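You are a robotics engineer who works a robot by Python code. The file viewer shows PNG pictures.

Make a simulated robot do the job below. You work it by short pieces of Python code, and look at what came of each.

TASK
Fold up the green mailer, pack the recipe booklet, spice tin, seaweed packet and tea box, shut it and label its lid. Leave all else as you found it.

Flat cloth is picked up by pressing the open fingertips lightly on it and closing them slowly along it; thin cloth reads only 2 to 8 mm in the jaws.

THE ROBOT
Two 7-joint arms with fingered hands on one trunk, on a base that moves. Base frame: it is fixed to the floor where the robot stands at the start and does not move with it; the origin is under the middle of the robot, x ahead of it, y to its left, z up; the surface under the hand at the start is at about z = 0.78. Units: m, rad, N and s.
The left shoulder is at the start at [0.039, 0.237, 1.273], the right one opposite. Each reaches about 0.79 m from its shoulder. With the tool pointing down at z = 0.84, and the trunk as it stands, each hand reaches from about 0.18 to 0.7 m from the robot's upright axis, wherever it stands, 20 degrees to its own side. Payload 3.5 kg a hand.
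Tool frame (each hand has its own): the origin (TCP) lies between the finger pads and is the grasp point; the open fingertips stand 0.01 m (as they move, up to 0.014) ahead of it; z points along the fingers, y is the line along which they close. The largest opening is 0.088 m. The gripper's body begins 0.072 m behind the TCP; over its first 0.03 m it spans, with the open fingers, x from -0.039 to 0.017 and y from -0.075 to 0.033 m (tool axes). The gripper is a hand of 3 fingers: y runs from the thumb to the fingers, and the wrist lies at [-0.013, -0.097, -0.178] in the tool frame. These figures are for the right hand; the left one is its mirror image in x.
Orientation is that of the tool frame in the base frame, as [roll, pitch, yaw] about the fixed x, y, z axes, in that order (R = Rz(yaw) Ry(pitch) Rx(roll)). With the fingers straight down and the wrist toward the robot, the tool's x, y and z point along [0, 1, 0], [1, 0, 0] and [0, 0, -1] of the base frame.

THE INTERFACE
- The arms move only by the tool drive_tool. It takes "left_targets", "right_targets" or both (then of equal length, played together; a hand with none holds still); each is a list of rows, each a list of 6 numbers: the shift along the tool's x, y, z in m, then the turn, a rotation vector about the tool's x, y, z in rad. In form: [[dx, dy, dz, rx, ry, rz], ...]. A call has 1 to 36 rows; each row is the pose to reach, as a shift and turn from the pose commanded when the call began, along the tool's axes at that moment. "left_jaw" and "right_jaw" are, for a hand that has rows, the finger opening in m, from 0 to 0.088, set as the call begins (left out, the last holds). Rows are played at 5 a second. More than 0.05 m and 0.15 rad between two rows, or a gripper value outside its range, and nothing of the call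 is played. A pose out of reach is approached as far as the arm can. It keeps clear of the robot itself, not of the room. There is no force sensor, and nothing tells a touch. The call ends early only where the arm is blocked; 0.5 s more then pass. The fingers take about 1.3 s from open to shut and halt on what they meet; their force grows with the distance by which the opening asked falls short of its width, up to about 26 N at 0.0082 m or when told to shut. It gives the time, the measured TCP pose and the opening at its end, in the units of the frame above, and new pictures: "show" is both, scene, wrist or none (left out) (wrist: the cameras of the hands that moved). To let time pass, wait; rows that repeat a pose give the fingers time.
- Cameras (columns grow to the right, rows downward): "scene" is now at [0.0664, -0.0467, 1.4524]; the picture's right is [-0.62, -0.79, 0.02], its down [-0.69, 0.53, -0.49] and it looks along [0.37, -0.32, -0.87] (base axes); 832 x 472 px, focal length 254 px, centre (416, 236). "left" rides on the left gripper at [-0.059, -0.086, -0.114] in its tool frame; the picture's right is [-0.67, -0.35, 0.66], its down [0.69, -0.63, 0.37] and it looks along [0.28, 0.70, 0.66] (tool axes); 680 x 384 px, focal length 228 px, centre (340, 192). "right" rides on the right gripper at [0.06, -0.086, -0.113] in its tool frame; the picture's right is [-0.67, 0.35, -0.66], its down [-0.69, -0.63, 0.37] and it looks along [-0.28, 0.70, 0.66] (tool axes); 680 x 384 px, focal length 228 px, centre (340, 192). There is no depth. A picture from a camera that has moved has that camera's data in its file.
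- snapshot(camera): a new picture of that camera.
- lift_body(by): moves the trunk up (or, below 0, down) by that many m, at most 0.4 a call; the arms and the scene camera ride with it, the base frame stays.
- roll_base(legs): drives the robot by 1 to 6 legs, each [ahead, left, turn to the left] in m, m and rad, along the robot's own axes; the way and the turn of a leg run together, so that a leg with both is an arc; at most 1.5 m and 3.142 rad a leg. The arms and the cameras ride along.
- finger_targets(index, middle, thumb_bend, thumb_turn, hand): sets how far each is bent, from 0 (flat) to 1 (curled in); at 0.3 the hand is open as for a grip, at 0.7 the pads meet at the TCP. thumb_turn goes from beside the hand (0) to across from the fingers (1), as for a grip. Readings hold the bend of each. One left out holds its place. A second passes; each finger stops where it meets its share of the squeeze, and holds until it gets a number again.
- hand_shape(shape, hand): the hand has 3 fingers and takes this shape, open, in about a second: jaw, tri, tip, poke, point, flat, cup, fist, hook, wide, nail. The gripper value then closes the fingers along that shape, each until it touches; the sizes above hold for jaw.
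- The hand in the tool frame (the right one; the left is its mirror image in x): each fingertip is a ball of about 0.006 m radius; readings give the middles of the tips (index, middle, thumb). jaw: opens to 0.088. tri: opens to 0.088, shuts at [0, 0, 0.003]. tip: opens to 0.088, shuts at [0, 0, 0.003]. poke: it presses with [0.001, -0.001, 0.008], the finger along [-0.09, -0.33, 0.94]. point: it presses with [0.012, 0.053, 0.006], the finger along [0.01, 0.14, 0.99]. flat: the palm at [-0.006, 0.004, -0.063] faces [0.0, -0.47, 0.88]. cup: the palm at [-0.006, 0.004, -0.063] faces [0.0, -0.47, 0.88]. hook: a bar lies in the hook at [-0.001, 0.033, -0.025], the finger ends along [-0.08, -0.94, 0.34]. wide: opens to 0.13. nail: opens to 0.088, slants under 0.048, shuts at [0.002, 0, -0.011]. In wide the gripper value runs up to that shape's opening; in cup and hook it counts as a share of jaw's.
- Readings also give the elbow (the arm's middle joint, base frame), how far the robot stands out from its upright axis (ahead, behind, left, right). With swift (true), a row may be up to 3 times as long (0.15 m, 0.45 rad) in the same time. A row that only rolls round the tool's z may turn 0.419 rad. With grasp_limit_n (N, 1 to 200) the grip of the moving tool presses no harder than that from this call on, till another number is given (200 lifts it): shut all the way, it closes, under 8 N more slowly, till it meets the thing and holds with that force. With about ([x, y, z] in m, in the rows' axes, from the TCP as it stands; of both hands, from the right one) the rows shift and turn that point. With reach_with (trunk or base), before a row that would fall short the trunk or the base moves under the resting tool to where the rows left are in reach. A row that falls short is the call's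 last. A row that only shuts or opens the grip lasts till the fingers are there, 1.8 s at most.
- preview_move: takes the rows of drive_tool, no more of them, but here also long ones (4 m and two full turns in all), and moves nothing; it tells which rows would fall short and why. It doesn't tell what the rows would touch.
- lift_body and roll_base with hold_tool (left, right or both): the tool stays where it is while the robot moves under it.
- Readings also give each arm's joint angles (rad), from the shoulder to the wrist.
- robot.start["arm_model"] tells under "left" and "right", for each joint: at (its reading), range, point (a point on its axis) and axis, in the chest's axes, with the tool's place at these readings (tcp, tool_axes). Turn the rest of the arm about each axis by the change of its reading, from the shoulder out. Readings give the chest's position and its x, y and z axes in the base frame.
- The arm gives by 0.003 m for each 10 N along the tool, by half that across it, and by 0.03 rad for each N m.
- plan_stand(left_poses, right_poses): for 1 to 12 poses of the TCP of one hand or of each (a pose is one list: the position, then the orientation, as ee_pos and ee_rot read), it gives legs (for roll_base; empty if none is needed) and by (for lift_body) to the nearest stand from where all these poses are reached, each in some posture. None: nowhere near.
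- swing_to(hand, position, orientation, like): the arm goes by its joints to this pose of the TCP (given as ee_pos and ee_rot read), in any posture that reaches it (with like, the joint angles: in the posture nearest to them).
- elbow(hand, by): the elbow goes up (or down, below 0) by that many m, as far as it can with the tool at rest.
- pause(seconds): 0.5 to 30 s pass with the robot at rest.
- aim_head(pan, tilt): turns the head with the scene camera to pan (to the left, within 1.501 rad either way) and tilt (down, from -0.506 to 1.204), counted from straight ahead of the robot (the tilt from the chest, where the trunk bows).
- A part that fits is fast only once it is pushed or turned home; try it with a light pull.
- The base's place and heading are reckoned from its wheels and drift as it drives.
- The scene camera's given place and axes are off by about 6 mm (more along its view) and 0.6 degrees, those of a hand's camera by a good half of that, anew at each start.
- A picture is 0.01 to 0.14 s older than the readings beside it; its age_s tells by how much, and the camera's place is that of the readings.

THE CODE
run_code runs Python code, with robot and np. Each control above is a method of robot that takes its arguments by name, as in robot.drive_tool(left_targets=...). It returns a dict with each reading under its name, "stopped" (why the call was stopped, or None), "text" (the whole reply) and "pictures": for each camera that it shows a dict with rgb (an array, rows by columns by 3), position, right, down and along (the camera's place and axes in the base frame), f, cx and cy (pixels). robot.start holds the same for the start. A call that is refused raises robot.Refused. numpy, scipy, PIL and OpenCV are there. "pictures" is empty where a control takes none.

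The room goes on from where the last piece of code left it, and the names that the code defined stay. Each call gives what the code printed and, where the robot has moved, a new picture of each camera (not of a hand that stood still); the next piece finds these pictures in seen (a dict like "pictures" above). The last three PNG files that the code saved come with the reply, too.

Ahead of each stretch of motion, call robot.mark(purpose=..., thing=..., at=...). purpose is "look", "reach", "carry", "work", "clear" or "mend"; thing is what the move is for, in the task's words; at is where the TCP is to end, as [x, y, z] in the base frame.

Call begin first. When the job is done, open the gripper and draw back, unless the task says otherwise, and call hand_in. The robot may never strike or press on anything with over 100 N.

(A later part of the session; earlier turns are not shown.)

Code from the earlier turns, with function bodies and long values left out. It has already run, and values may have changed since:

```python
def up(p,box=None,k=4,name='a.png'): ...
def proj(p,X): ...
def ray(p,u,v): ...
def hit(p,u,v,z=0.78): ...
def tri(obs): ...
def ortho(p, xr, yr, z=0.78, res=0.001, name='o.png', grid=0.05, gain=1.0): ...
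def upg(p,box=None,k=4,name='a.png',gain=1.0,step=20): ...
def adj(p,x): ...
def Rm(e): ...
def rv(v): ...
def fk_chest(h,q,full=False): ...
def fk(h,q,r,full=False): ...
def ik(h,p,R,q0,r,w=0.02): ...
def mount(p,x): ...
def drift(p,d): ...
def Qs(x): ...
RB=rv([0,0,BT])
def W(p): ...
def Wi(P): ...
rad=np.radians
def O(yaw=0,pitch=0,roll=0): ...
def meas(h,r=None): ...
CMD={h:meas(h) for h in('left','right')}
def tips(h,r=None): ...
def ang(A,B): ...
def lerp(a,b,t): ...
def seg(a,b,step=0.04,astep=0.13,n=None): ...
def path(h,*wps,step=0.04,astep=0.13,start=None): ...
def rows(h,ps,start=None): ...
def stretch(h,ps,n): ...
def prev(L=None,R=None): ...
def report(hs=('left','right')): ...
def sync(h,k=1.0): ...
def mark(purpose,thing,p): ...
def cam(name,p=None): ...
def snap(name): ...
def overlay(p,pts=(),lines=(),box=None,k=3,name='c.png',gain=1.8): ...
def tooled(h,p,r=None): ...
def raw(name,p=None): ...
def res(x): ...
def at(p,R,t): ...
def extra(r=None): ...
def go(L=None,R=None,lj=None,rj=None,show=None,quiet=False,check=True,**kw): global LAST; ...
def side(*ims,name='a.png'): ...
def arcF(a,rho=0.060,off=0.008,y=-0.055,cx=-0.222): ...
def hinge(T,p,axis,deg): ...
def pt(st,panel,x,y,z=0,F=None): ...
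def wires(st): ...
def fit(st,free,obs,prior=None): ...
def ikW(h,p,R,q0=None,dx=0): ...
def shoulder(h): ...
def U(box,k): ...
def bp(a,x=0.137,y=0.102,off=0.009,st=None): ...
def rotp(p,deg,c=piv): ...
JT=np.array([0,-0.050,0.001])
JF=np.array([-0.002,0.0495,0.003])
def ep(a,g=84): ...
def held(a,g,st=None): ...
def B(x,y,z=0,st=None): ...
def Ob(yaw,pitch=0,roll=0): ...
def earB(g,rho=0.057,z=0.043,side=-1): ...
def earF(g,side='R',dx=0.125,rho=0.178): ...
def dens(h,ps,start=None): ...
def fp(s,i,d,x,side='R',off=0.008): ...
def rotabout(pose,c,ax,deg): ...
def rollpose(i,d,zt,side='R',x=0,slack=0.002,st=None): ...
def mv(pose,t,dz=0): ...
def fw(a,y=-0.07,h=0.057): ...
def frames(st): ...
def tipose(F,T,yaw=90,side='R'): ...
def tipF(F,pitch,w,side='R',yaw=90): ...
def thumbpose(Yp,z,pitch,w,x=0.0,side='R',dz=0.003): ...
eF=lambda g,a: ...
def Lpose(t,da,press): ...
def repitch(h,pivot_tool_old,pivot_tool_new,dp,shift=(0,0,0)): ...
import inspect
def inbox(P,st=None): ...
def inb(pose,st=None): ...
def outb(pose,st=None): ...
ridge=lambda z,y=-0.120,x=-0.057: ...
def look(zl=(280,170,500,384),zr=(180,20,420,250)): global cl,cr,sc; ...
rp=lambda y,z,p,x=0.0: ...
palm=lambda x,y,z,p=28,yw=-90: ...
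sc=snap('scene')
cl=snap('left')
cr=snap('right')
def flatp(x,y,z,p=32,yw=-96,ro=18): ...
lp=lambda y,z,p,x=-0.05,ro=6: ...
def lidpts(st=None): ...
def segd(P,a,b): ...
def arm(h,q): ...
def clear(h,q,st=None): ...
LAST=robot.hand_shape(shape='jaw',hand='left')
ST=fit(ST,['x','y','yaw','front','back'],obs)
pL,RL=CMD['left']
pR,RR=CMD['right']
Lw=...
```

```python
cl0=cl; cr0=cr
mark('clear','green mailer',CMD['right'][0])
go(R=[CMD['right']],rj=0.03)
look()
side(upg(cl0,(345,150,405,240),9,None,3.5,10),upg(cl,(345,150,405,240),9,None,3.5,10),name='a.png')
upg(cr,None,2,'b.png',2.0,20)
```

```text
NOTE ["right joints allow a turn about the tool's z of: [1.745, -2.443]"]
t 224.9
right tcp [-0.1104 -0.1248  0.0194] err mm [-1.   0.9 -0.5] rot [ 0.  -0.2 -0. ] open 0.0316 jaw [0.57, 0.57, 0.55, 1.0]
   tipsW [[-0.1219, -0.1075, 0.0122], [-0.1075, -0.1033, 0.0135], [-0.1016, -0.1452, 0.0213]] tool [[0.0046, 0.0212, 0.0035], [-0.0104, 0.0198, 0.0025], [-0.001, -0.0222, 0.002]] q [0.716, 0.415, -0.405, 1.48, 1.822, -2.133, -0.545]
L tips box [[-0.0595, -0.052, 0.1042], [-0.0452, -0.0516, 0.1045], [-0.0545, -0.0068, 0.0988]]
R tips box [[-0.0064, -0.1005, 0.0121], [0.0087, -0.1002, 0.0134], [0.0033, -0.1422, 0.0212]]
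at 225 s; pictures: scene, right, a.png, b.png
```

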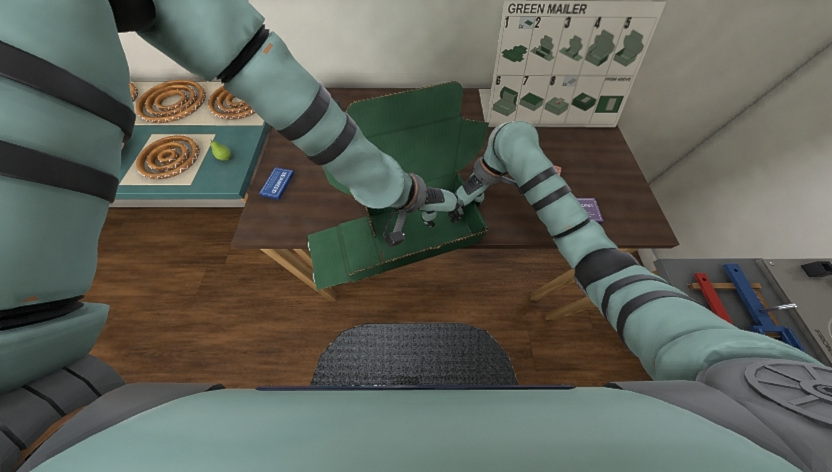

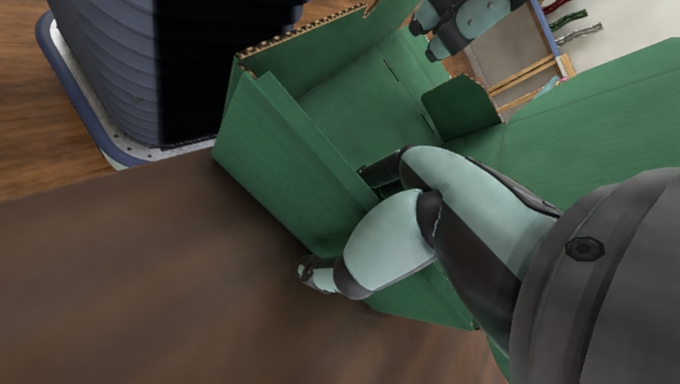

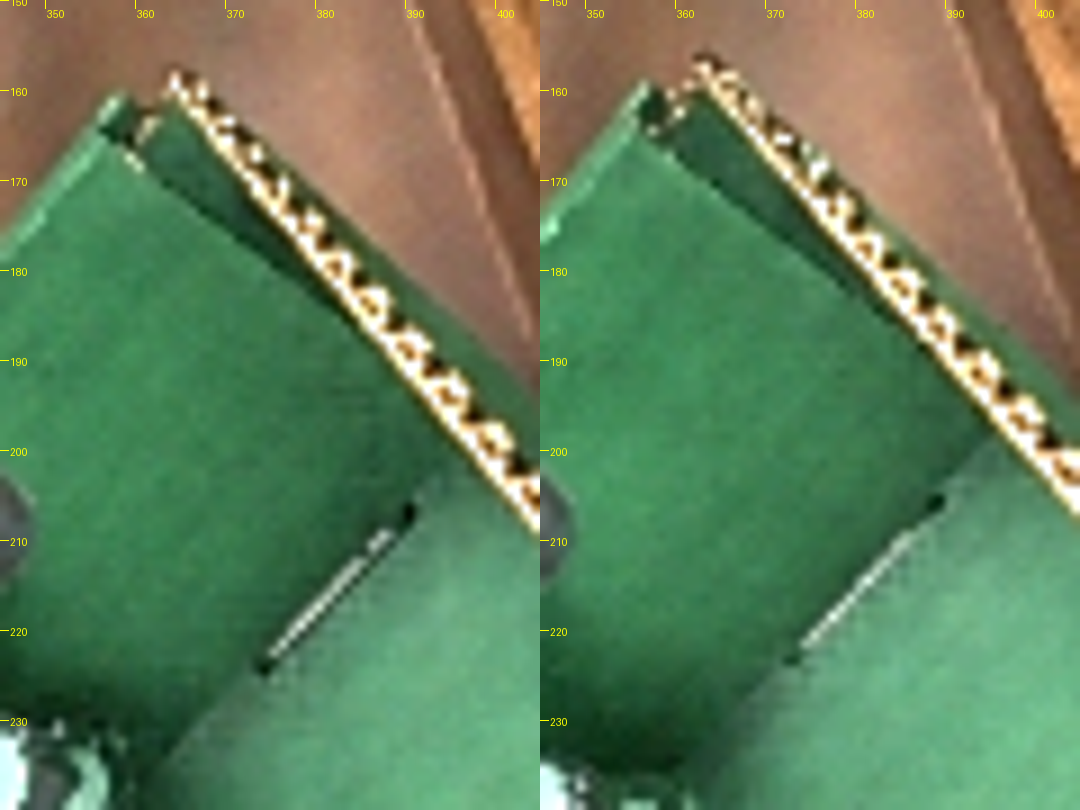

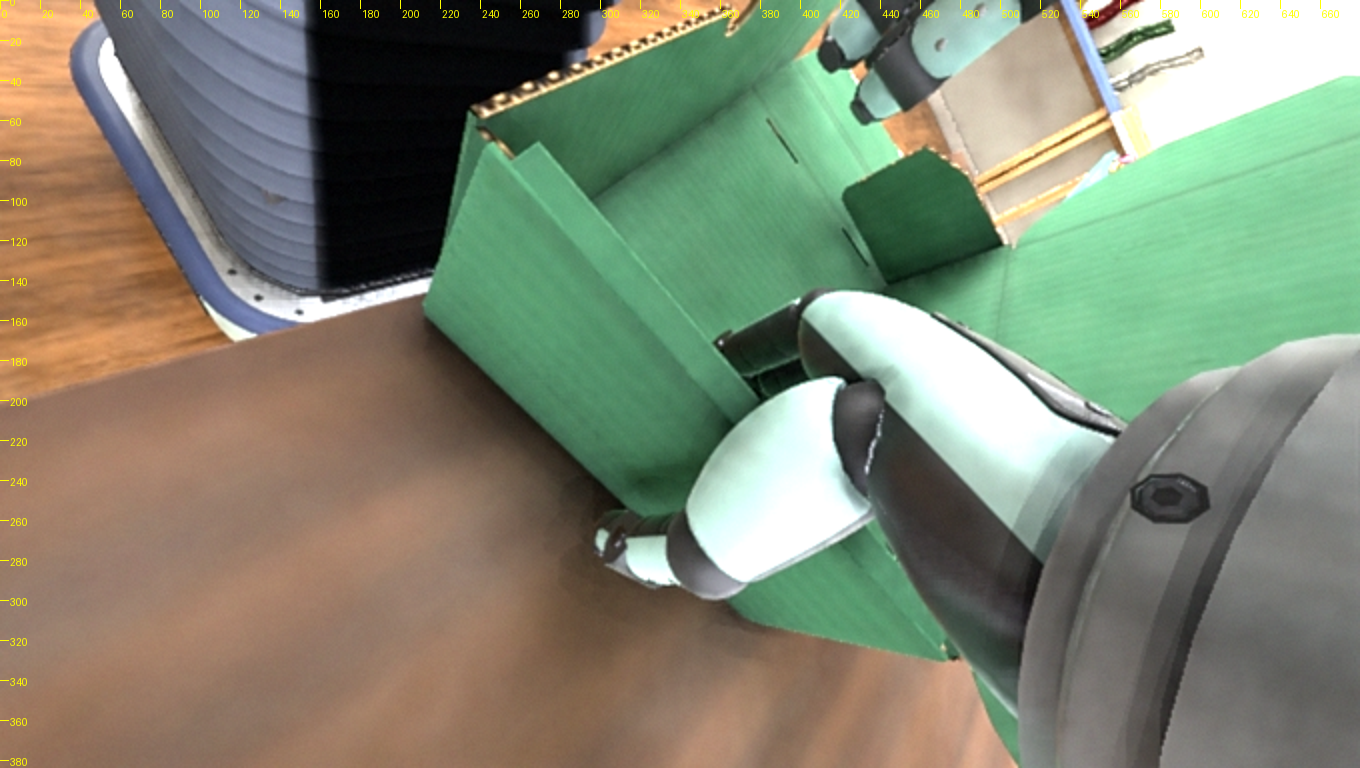

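```python
obs=[(cr,(212,157),'base',-0.0807,-0.1235),(cr,(371,309),'base',0.0807,-0.1235),(cr,(236,55),'front',-0.1547,-0.1215),(cr,(242,71),'sR',-0.0807,-0.198),(cr,(442.5,142),'base',0.0795,0.1195),(cr,(383.5,59.5),'base',-0.058,0.117),(cr,(398.5,80.5),'base',-0.026,0.117),(cr,(502,123),'back',0.152,0.12),
(cl,(363.5,157.5),'front',-0.1547,-0.1215),(cl,(373,223),'base',-0.026,-0.117),(cl,(389,205.5),'base',-0.058,-0.117),(sc,(306,234),'iL',0.073,0.279),(sc,(316,289),'iL',-0.073,0.279),(sc,(487,122.5),'dR',0.278,-0.178)]
ST.update(sR=89.5,iR=181,kR=-8,z=0.0)
ST=fit(ST,['x','y','yaw','front','back'],obs)
overlay(sc,[],wires(ST),(280,60,540,310),4,'c.png',1.5)
overlay(cr,[],wires(ST),None,2,'b.png',1.8)
def earL(g,rho=0.056,z=0.048):
    off=np.interp(g,[-10,0,45,90,155],[0.017,0.017,0.021,0.022,0.018]); g=rad(g)
    return np.array([-0.0807-z*0.095+rho*np.sin(g)-off*np.cos(g),0.120+rho*np.cos(g)+off*np.sin(g),z])
tests=[outb((earL(g),O(-70,0))) for g in(-10,45,90,155)]
def lift(s,i,yw,pi,x=-0.035,d=0.05): return at(fp(s,i,d,x,'L'),Ob(yw,pi),JF*[-1,1,1])
tests+=[lift(-10,0,-45,64),lift(20,7,-50,64),lift(55,19,-70,60),lift(90,32,-90,55),lift(90,90,-90,40,0),outb((np.array([0,0.12,0.02]),O(-90,-10)))]
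for q0 in(np.array(LAST['left_joint angles']),np.array([1.0,0.6,-1.2,2.1,0.8,-1.2,1.2])):
    q=q0
    for P in tests:
        q,e1,e2=ikW('left',*P,q0=q); print(P[0].round(3),q.round(2),round(e1,4),round(e2,3),clear('left',q)[1::2][0],clear('left',q)[-2:])
    print()
```

```text
{'x': -0.1499, 'y': -0.0115, 'yaw': 18.458, 'front': 85.4453, 'back': 85.0054} res [-1.4 -3.6  3.2  0.2 -2.4  2.5  2.3 -0.7  0.2  1.8  0.  -0.3 -0.   0.5  0.7  0.6 -0.2 -0.7  0.4  0.6  1.2  0.   1.4  1.5  0.2  1.   0.4  0.5]
[-0.31   0.116  0.048] [ 1.9   0.63 -2.57  2.51  2.55  1.15 -1.21] 0.0046 0.012 [-0.217  0.299  0.454] (np.float64(0.274), np.float64(0.226))
[-0.263  0.135  0.048] [ 1.93  0.79 -2.57  2.42  2.6   0.89 -1.18] 0.0 0.0 [-0.233  0.342  0.473] (np.float64(0.321), np.float64(0.203))
[-0.223  0.114  0.048] [ 1.96  0.74 -2.51  2.29  2.71  0.74 -1.1 ] 0.0 0.0 [-0.229  0.323  0.481] (np.float64(0.311), np.float64(0.163))
[-0.217  0.047  0.048] [ 2.03  0.49 -2.43  2.2   2.86  0.77 -1.01] 0.0 0.0 [-0.219  0.246  0.484] (np.float64(0.264), np.float64(0.166))
[-0.285  0.225 -0.074] [ 0.55  0.84 -2.04  1.49  0.77  2.1  -1.29] 0.0 0.001 [-0.412  0.445  0.174] (np.float64(0.387), np.float64(0.383))
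[-0.283  0.224  0.001] [ 0.7   1.05 -2.11  1.83  0.76  1.99 -1.31] 0.0 0.0 [-0.393  0.483  0.235] (np.float64(0.397), np.float64(0.377))
[-0.262  0.178  0.073] [ 1.14  1.17 -2.35  2.07  0.86  1.63 -1.03] 0.0 0.0 [-0.335  0.484  0.325] (np.float64(0.383), np.float64(0.31))
[-0.227  0.102  0.09 ] [ 1.49  0.97 -2.44  2.    0.97  1.38 -0.7 ] 0.0 0.0 [-0.265  0.422  0.371] (np.float64(0.329), np.float64(0.196))
[-0.186  0.09   0.059] [ 1.65  0.84 -2.51  1.94  1.27  1.15 -0.56] 0.0 0.0 [-0.238  0.379  0.4  ] (np.float64(0.305), np.float64(0.144))
[-0.188  0.102  0.02 ] [ 2.02  0.52 -2.57  1.97  2.43  0.25 -0.65] 0.0 0.001 [-0.219  0.257  0.484] (np.float64(0.27), np.float64(0.087))

[-0.31   0.116  0.048] [-0.17  0.15 -0.34  2.51  1.04 -1.98  0.21] 0.0016 0.004 [-0.594  0.283  0.082] (np.float64(0.453), np.float64(0.247))
[-0.263  0.135  0.048] [-0.02  0.18 -0.22  2.4   1.17 -2.01  0.23] 0.0 0.0 [-0.546  0.297  0.078] (np.float64(0.435), np.float64(0.204))
[-0.223  0.114  0.048] [ 0.11  0.13 -0.24  2.27  1.14 -2.01  0.25] 0.0 0.0 [-0.503  0.281  0.076] (np.float64(0.4), np.float64(0.163))
[-0.217  0.047  0.048] [ 0.18  0.02 -0.4   2.18  0.94 -1.98  0.31] 0.0 0.0 [-0.487  0.241  0.076] (np.float64(0.378), np.float64(0.167))
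[-0.285  0.225 -0.074] [-0.34  0.54 -0.49  1.47 -0.09  1.1  -0.22] 0.0001 0.001 [-0.642  0.389  0.131] (np.float64(0.465), np.float64(0.425))
[-0.283  0.224  0.001] [-0.43  0.7  -0.45  1.81 -0.    0.89 -0.11] 0.0 0.0 [-0.659  0.429  0.167] (np.float64(0.466), np.float64(0.393))
[-0.262  0.178  0.073] [-0.21  1.02 -0.55  2.06  0.06  0.64  0.18] 0.0 0.0 [-0.583  0.497  0.21 ] (np.float64(0.462), np.float64(0.311))
[-0.227  0.102  0.09 ] [ 0.34  1.09 -0.91  2.01 -0.05  0.54  0.54] 0.0 0.0 [-0.45   0.499  0.223] (np.float64(0.43), np.float64(0.196))
[-0.186  0.09   0.059] [ 0.67  1.1  -1.18  1.95 -0.01  0.27  0.77] 0.0 0.0 [-0.381  0.487  0.254] (np.float64(0.395), np.float64(0.144))
[-0.188  0.102  0.02 ] [ 1.47  0.92 -1.82  1.99  1.26 -0.64  0.51] 0.0 0.0 [-0.251  0.401  0.371] (np.float64(0.307), np.float64(0.087))
at 225 s; pictures: c.png, b.png
```

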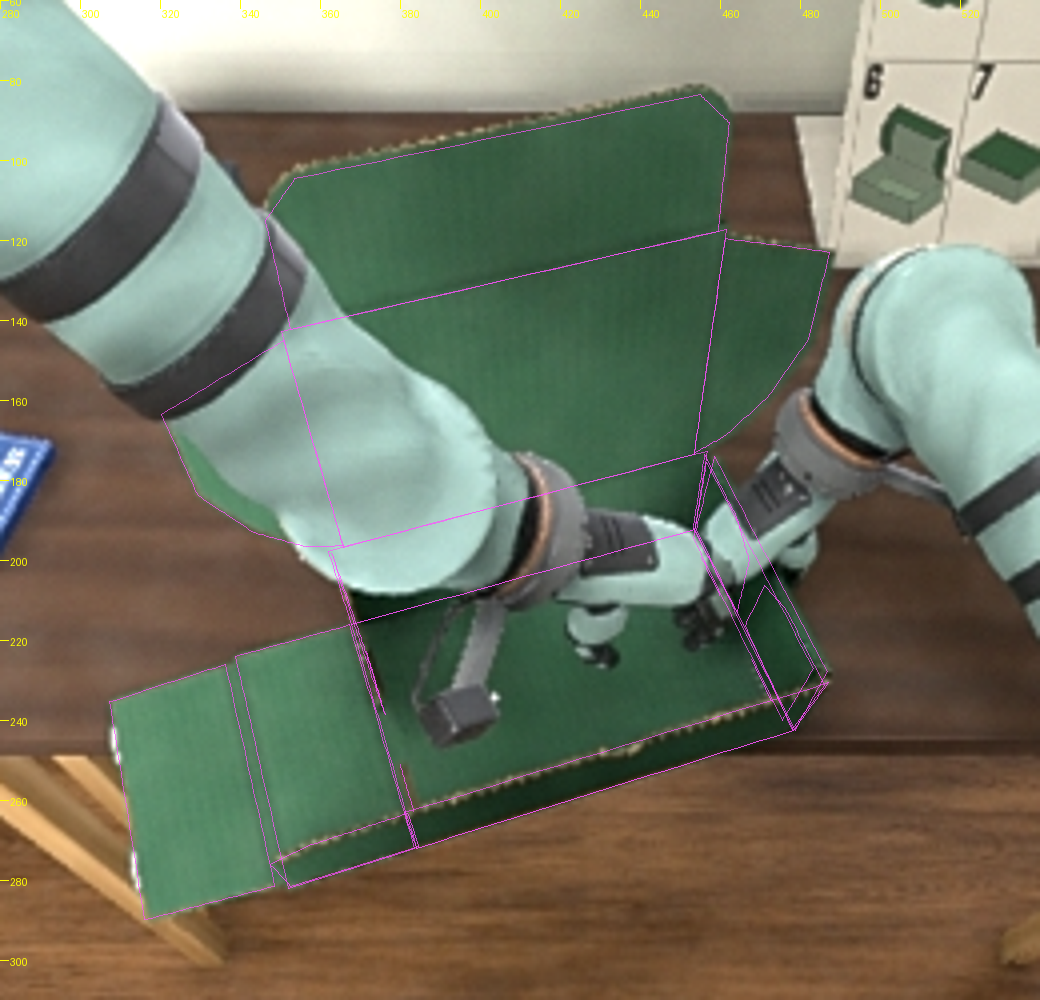

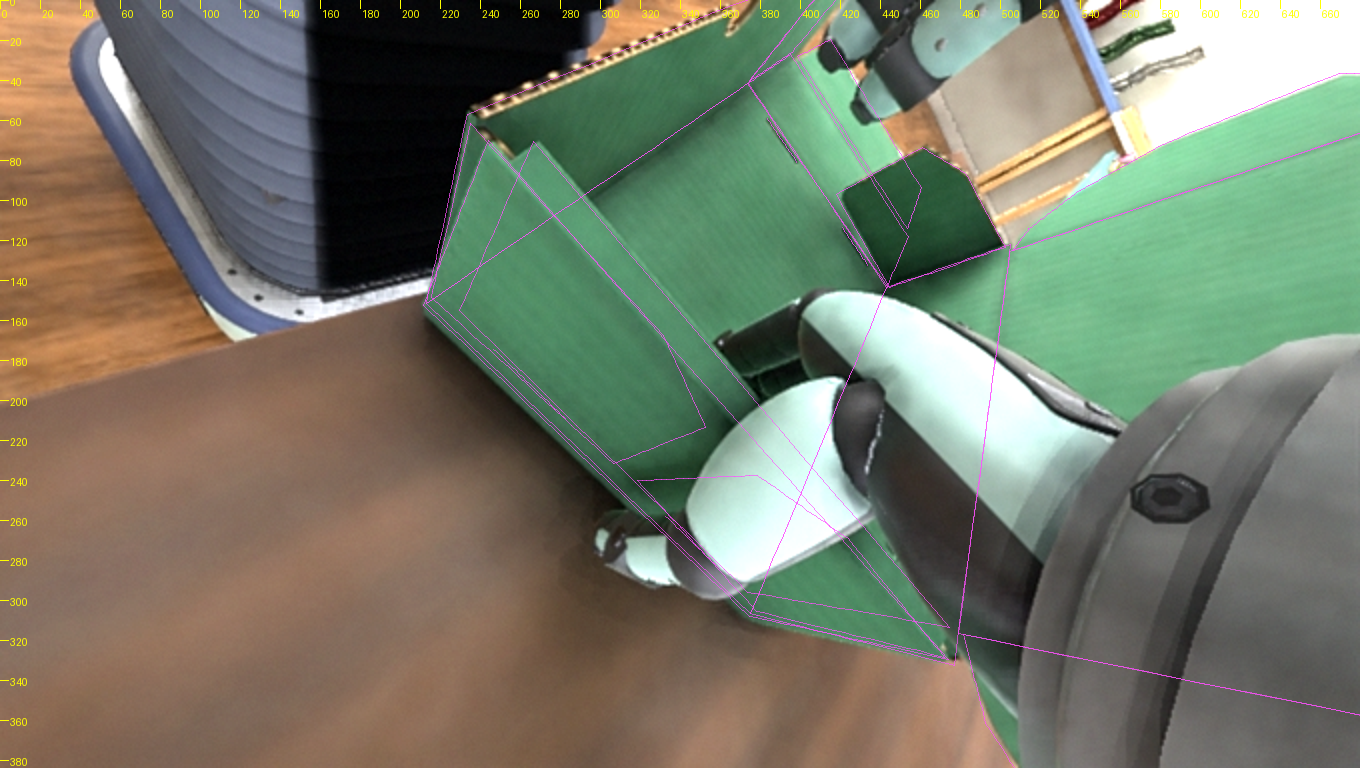

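```python
qn=np.array(LAST['left_joint angles'])
pre=outb((earL(-10)+[-0.005,0,0.06],O(-98,0,-3)))
for q0 in([1.0,0.6,-1.2,2.1,0.8,-1.2,1.2],[1.0,1.0,-1.4,2.4,1.2,-1.2,0.6],[1.4,1.0,-1.8,2.4,1.2,-0.8,0.6],[0.5,0.9,-0.9,2.4,1.0,-1.6,0.5]):
    q1,e1,e2=ikW('left',*pre,q0=np.array(q0)); print(q1.round(2),round(e1,4),clear('left',q1))
    for t in(0.25,0.5,0.75):
        q=qn+(q1-qn)*t; p,R=fk('left',q,LAST); P=inb((Wi(p),RB.T@R)); print('    ',P[0].round(3),'z-axis',P[1][:,2].round(2),clear('left',q)[-2:])
Lw=dens('left',[outb((np.array([-0.08,0.08,0.112]),O(-94,3,0))),pre,outb((earL(-10),O(-98,0,-3)))]+[outb((earL(g),O(-98,0,-3))) for g in(15,45,70,90,115,135,155)])
print(len(Lw),prev(L=Lw))
```

```text
[ 0.29  0.66 -0.42  2.51  1.69 -1.9   0.38] 0.001 ('elbow', array([-0.447,  0.42 ,  0.138]), 'wrist', array([-0.309,  0.214,  0.284]), 'd upper/fore', np.float64(0.4), np.float64(0.216))
     [-0.267  0.007  0.134] z-axis [-0.54 -0.   -0.84] (np.float64(0.214), np.float64(0.171))
     [-0.31   0.051  0.191] z-axis [-0.63  0.02 -0.78] (np.float64(0.2), np.float64(0.175))
     [-0.24   0.078  0.173] z-axis [-0.42 -0.13 -0.9 ] (np.float64(0.282), np.float64(0.204))
[ 0.3   0.7  -0.44  2.51  1.68 -1.85  0.37] 0.0012 ('elbow', array([-0.443,  0.427,  0.145]), 'wrist', array([-0.309,  0.214,  0.284]), 'd upper/fore', np.float64(0.4), np.float64(0.216))
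     [-0.263  0.006  0.133] z-axis [-0.53 -0.01 -0.85] (np.float64(0.216), np.float64(0.171))
     [-0.305  0.049  0.189] z-axis [-0.63  0.   -0.78] (np.float64(0.203), np.float64(0.175))
     [-0.237  0.079  0.171] z-axis [-0.42 -0.13 -0.9 ] (np.float64(0.285), np.float64(0.203))
[ 2.02  1.02 -2.42  2.51  0.03 -0.33  1.65] 0.0031 ('elbow', array([-0.269,  0.392,  0.506]), 'wrist', array([-0.306,  0.214,  0.283]), 'd upper/fore', np.float64(0.386), np.float64(0.212))
     [-0.096  0.042  0.105] z-axis [-0.16 -0.05 -0.99] (np.float64(0.301), np.float64(0.146))
     [-0.117  0.115  0.099] z-axis [-0.21  0.11 -0.97] (np.float64(0.327), np.float64(0.161))
     [-0.117  0.164  0.094] z-axis [-0.14  0.15 -0.98] (np.float64(0.357), np.float64(0.181))
[ 0.27  0.62 -0.39  2.51  1.71 -1.97  0.39] 0.0008 ('elbow', array([-0.453,  0.409,  0.13 ]), 'wrist', array([-0.31 ,  0.214,  0.284]), 'd upper/fore', np.float64(0.399), np.float64(0.217))
     [-0.274  0.009  0.134] z-axis [-0.54  0.01 -0.84] (np.float64(0.211), np.float64(0.171))
     [-0.317  0.053  0.194] z-axis [-0.63  0.03 -0.78] (np.float64(0.195), np.float64(0.174))
     [-0.244  0.077  0.177] z-axis [-0.42 -0.13 -0.9 ] (np.float64(0.279), np.float64(0.205))
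15 left hand would fall short: row 6 (row 6: joint 3, 4 at its end (1 is at the shoulder); short by 0.006 m and 0.0 rad; another posture of the arm reaches the last pose; with reach_with the robot looks for a place from which the rows are in reach)
left fingertips at the last pose, as now bent (base frame): [[0.156, -0.283, 0.829], [0.17, -0.282, 0.828], [0.158, -0.238, 0.829]]
at 225 s; pictures: scene
```

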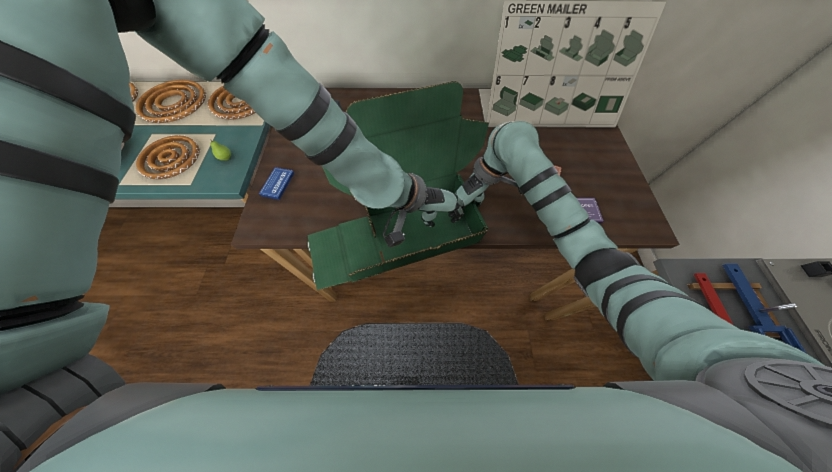

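```python
S_=dict(ST); ST=dict(ST,x=ST['x']+0.045)
Re=O(-90,0,0)
chain=[outb((np.array([-0.09,0.08,0.108]),O(-90,3,0))),outb((earL(-10)+[-0.003,0,0.045],Re)),outb((earL(-10),Re))]+[outb((earL(g),Re)) for g in(15,45,70,90,115,135,155)]
chain+=[outb((earL(110)+[0,0.005,0.05],Re)),lift(0,0,-60,35,-0.08,0.12),lift(-8,0,-45,64,-0.10,0.10),lift(-10,0,-45,64,-0.045),lift(20,7,-50,64,-0.04),lift(55,19,-70,60),lift(90,32,-90,55,-0.02),lift(90,90,-90,40,0),outb((np.array([0,0.12,0.02]),O(-90,-10)))]
print(prev(L=chain))
q=qn
for P in chain:
    q,e1,e2=ikW('left',*P,q0=q); print(P[0].round(3),q.round(2),round(e1,4),clear('left',q)[1],clear('left',q)[-2:])
ST=S_
```

```text
every row is in reach
left fingertips at the last pose, as now bent (base frame): [[0.24, -0.236, 0.797], [0.253, -0.233, 0.797], [0.235, -0.191, 0.805]]
[-0.216  0.036  0.108] [ 2.16  0.65 -2.41  2.21  2.6   0.4  -0.86] 0.0 [-0.24   0.278  0.533] (np.float64(0.349), np.float64(0.195))
[-0.268  0.116  0.093] [ 2.12  0.84 -2.57  2.42  2.54  0.5  -1.11] 0.0 [-0.252  0.34   0.525] (np.float64(0.383), np.float64(0.232))
[-0.265  0.116  0.048] [ 1.96  0.78 -2.54  2.33  2.48  0.57 -1.15] 0.0 [-0.233  0.336  0.48 ] (np.float64(0.344), np.float64(0.219))
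[-0.245  0.13   0.048] [ 1.94  0.85 -2.53  2.27  2.46  0.45 -1.11] 0.0 [-0.241  0.357  0.481] (np.float64(0.362), np.float64(0.202))
[-0.218  0.135  0.048] [ 1.92  0.9  -2.48  2.18  2.45  0.31 -1.05] 0.0 [-0.246  0.369  0.477] (np.float64(0.372), np.float64(0.176))
[-0.193  0.127  0.048] [ 1.9   0.88 -2.43  2.09  2.47  0.22 -1.  ] 0.0 [-0.243  0.366  0.473] (np.float64(0.366), np.float64(0.151))
[-0.178  0.114  0.048] [ 1.9   0.85 -2.39  2.03  2.5   0.18 -0.96] 0.0 [-0.238  0.356  0.47 ] (np.float64(0.354), np.float64(0.133))
[-0.166  0.089  0.048] [ 1.91  0.77 -2.37  1.98  2.54  0.17 -0.93] 0.0 [-0.229  0.332  0.469] (np.float64(0.333), np.float64(0.12))
[-0.165  0.068  0.048] [ 1.93  0.69 -2.36  1.95  2.58  0.2  -0.91] 0.0 [-0.223  0.309  0.47 ] (np.float64(0.317), np.float64(0.122))
[-0.172  0.047  0.048] [ 1.96  0.62 -2.37  1.96  2.62  0.25 -0.91] 0.0 [-0.219  0.286  0.474] (np.float64(0.303), np.float64(0.134))
[-0.169  0.099  0.098] [ 2.05  0.86 -2.39  2.07  2.59  0.1  -0.91] 0.0 [-0.249  0.348  0.511] (np.float64(0.378), np.float64(0.143))
[-0.317  0.298 -0.034] [ 0.96  1.3  -2.42  1.94  1.04  1.44 -0.91] 0.0 [-0.386  0.515  0.324] (np.float64(0.454), np.float64(0.443))
[-0.318  0.253 -0.076] [ 0.41  0.91 -1.93  1.47  0.65  2.08 -1.23] 0.0 [-0.451  0.464  0.176] (np.float64(0.457), np.float64(0.463))
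[-0.25   0.222 -0.074] [ 0.56  0.85 -1.94  1.46  0.85  1.96 -1.16] 0.0 [-0.408  0.445  0.177] (np.float64(0.423), np.float64(0.407))
[-0.243  0.222  0.001] [ 0.71  1.06 -2.    1.79  0.86  1.84 -1.17] 0.0 [-0.39   0.484  0.239] (np.float64(0.432), np.float64(0.391))
[-0.217  0.178  0.073] [ 1.11  1.2  -2.18  1.99  0.93  1.47 -0.84] 0.0 [-0.34   0.489  0.326] (np.float64(0.421), np.float64(0.311))
[-0.167  0.106  0.09 ] [ 1.44  1.   -2.27  1.82  0.92  1.26 -0.43] 0.0 [-0.271  0.429  0.365] (np.float64(0.357), np.float64(0.188))
[-0.141  0.09   0.059] [ 1.58  0.89 -2.34  1.79  1.16  0.99 -0.32] 0.0 [-0.246  0.394  0.387] (np.float64(0.332), np.float64(0.144))
[-0.143  0.102  0.02 ] [ 1.88  0.67 -2.35  1.8   1.42 -0.09  0.38] 0.0001 [-0.219  0.307  0.454] (np.float64(0.304), np.float64(0.087))
at 225 s; pictures: scene
```

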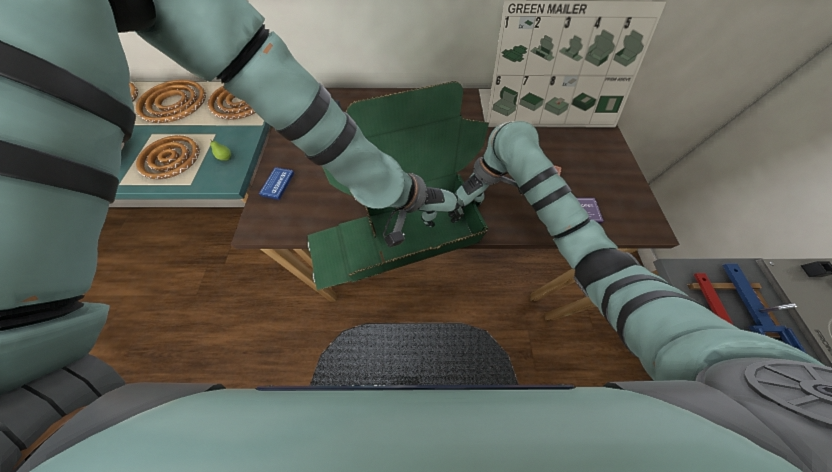

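```python
S2=dict(ST,x=ST['x']+0.045)
hov=outb((earL(-10)+[-0.003,0,0.052],Re),S2)
hp=lambda y,z,st=None,x=0.015,yw=80,p=2: outb((np.array([x,y,z]),O(yw,p)),st)
Ra=dens('right',[hp(-0.120,0.055,x=0.002,yw=90,p=-6),hp(-0.119,0.096,x=0.003,yw=88,p=-2)])
La=dens('left',[outb((np.array([-0.06,0.055,0.108]),O(-90,4,1)))])
mark('reach','green mailer',hp(-0.012,0.005)[0])
go(L=La,R=Ra,lj=0.0,quiet=True)
Rb=dens('right',[hp(-0.085,0.102,x=0.008,yw=85),hp(-0.035,0.085,x=0.013),hp(-0.014,0.05),hp(-0.012,0.018)])+[hp(-0.012,0.009),hp(-0.012,0.0045)]
Lb=dens('left',[hov])
go(L=Lb+[hov]*(len(Rb)-len(Lb)),R=Rb,rj=0.0)
mark('carry','green mailer',hp(-0.012,0.0,S2)[0])
Rc=path('right',hp(-0.012,0.0045,S2),step=0.012)+[hp(-0.012,-0.0005,S2)]
go(R=Rc)
ST=dict(S2)
sc=snap('scene'); cl=snap('left'); cr=snap('right')
overlay(sc,[],wires(ST),(280,40,540,290),4,'c.png',1.5)
overlay(cr,[],wires(ST),None,2,'b.png',1.8)
overlay(cl,[],wires(ST),None,2,'a.png',1.8)
```

```text
NOTE ["left joints allow a turn about the tool's z of: [4.712, -0.524]", "right joints allow a turn about the tool's z of: [2.618, -3.491]"]
NOTE ["left joints allow a turn about the tool's z of: [4.712, -0.175]", "right joints allow a turn about the tool's z of: [1.396, -3.665]"]
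t 229.3
left tcp [-0.2678  0.1164  0.0994] err mm [ 0.5  0.9 -0.6] rot [-0. -0.  0.] open 0.0001 jaw [0.72, 0.72, 0.7, 1.0]
   tipsW [[-0.2729, 0.1141, 0.0979], [-0.2596, 0.1182, 0.0972], [-0.2658, 0.1159, 0.0993]] tool [[-0.0056, 0.0006, 0.0015], [0.0083, 0.0009, 0.0022], [0.0017, 0.0011, 0.0001]] q [2.135, 0.862, -2.562, 2.435, 2.569, 0.478, -1.127]
right tcp [-0.1346 -0.0187  0.0081] err mm [-2.7 -0.5  3.6] rot [-0.4 -0.2 -0.1] open 0.0 jaw [0.72, 0.72, 0.74, 1.0]
   tipsW [[-0.1394, -0.0211, 0.0056], [-0.1249, -0.0183, 0.0062], [-0.1335, -0.0194, 0.007]] tool [[0.0051, -0.0018, 0.0024], [-0.0096, -0.0011, 0.0019], [-0.001, -0.0009, 0.0011]] q [0.635, 0.215, -0.398, 1.503, 1.604, -1.862, -0.466]
NOTE ["right joints allow a turn about the tool's z of: [1.571, -1.047]"]
t 230.7
right tcp [-0.0897 -0.0154  0.0078] err mm [-2.8  2.7  8.3] rot [-0.  -0.1 -0. ] open 0.0 jaw [0.72, 0.72, 0.75, 1.0]
   tipsW [[-0.0945, -0.0178, 0.0053], [-0.08, -0.015, 0.0059], [-0.0884, -0.015, 0.0078]] tool [[0.0051, -0.0018, 0.0024], [-0.0096, -0.0011, 0.0019], [-0.0013, 0.0002, 0.0]] q [0.782, 0.22, -0.41, 1.255, 1.641, -1.768, -0.602]
at 231 s; pictures: scene, right, left, c.png, b.png, a.png
```

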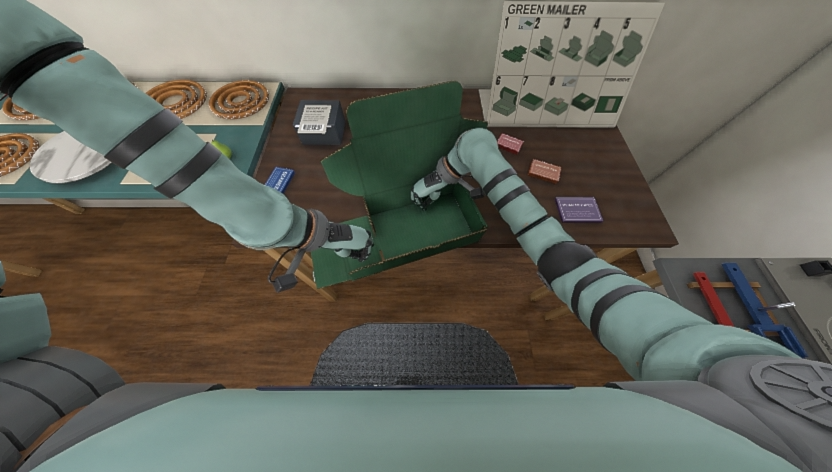

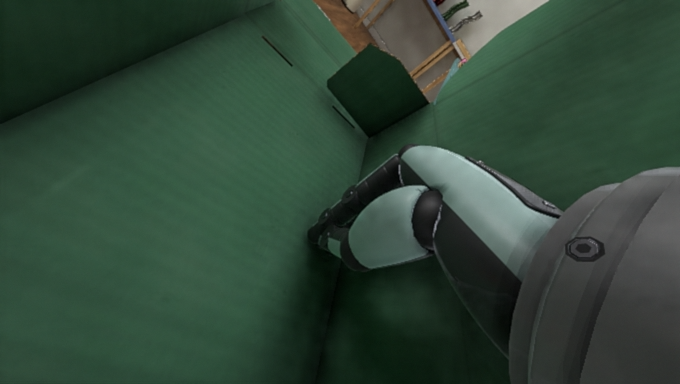

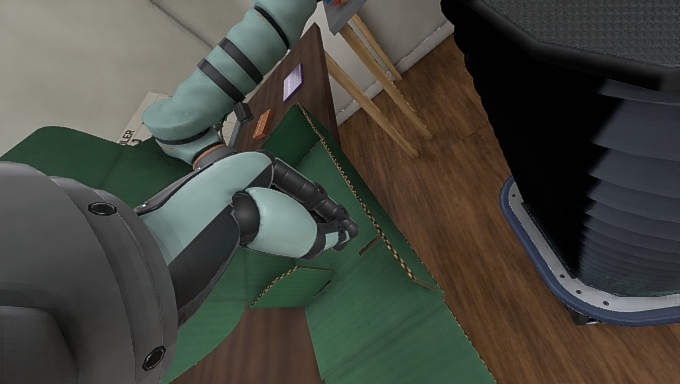

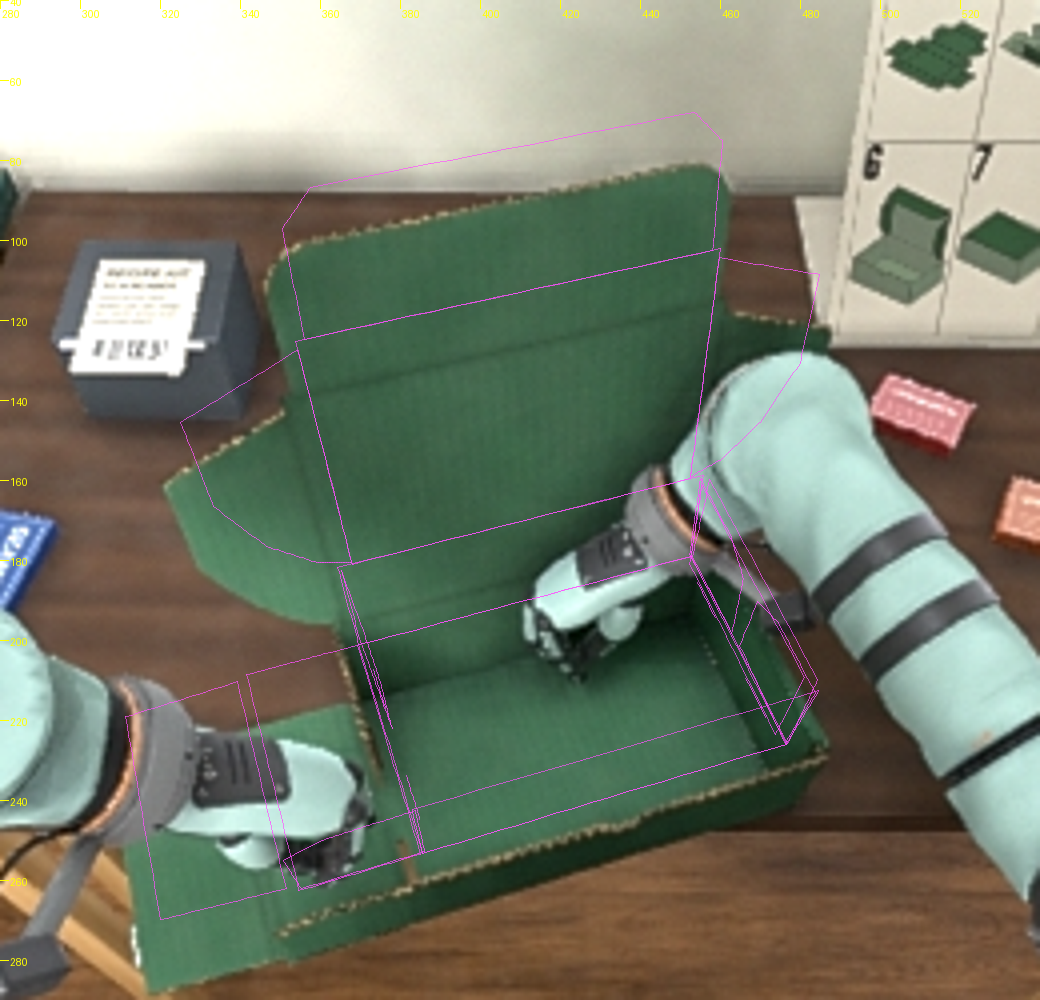

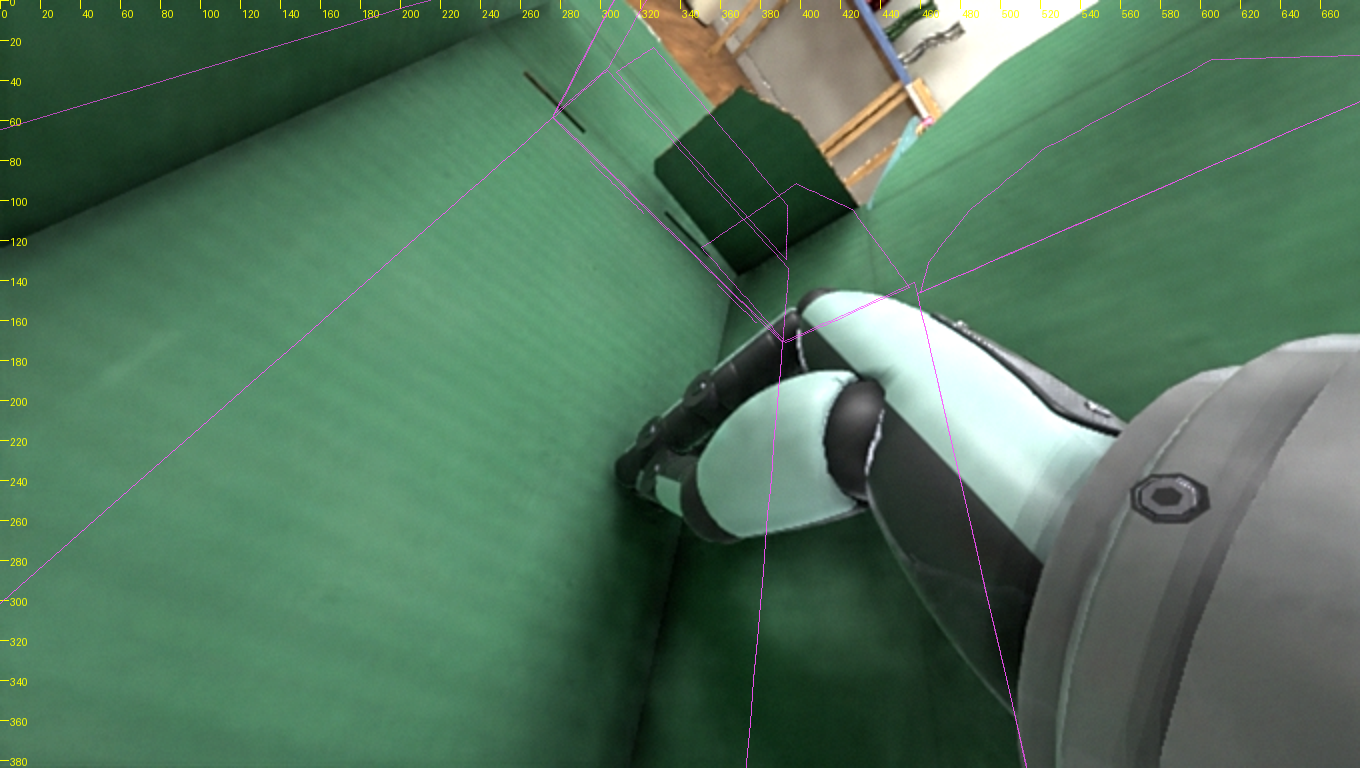

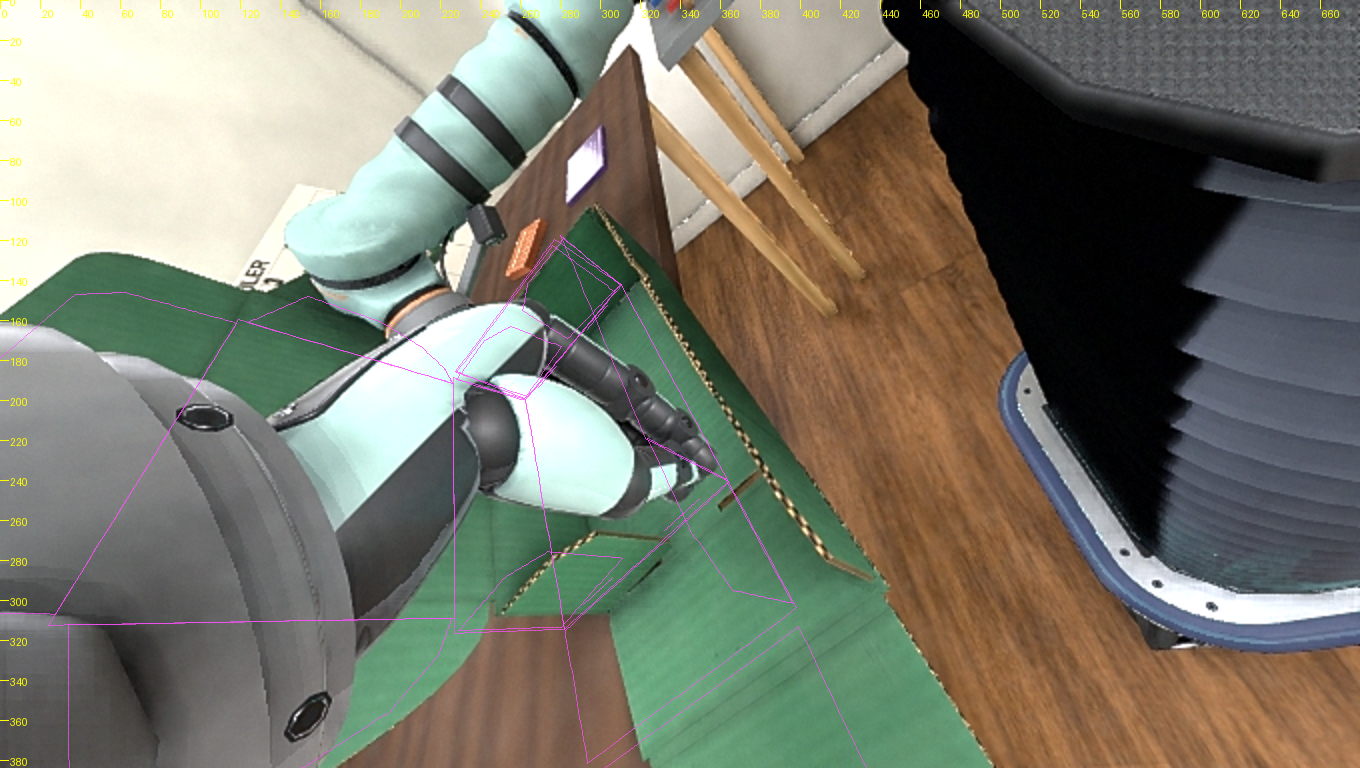

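```python
ST=dict(S_)
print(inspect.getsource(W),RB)
pR,RR=CMD['right']
mark('mend','green mailer',pR+[-0.045,0,0.016])
go(R=[(pR+[-0.002,0,0.009],RR),(pR+[-0.003,0,0.016],RR)],quiet=True)
LAST=robot.roll_base(legs=[[-0.043,0,0]])
print(LAST['stopped'],LAST['robot x, y, heading'])
sync('left');sync('right');report()
sc=snap('scene'); cl=snap('left'); cr=snap('right')
overlay(sc,[],wires(ST),(280,40,540,290),4,'c.png',1.5)
overlay(cr,[],wires(ST),None,2,'b.png',1.8)
overlay(cl,[],wires(ST),None,2,'a.png',1.8)
```

```text
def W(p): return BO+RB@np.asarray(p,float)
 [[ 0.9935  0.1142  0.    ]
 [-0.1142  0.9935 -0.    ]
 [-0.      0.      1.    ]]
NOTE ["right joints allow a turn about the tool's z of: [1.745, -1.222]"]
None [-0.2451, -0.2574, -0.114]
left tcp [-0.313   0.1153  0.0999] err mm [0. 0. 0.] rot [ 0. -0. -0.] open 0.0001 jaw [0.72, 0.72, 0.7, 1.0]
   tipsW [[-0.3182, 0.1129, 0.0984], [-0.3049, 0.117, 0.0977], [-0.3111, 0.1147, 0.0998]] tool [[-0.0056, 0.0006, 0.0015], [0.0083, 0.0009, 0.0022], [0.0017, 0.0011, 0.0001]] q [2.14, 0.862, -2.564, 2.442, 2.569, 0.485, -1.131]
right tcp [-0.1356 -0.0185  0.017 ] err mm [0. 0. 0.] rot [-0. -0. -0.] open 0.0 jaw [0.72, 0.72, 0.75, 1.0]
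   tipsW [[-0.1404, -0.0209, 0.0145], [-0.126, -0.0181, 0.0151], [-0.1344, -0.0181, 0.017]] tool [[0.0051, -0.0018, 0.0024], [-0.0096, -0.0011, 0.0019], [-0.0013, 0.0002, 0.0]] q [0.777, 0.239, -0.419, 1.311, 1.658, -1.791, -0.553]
at 234 s; pictures: scene, right, left, c.png, b.png, a.png
```

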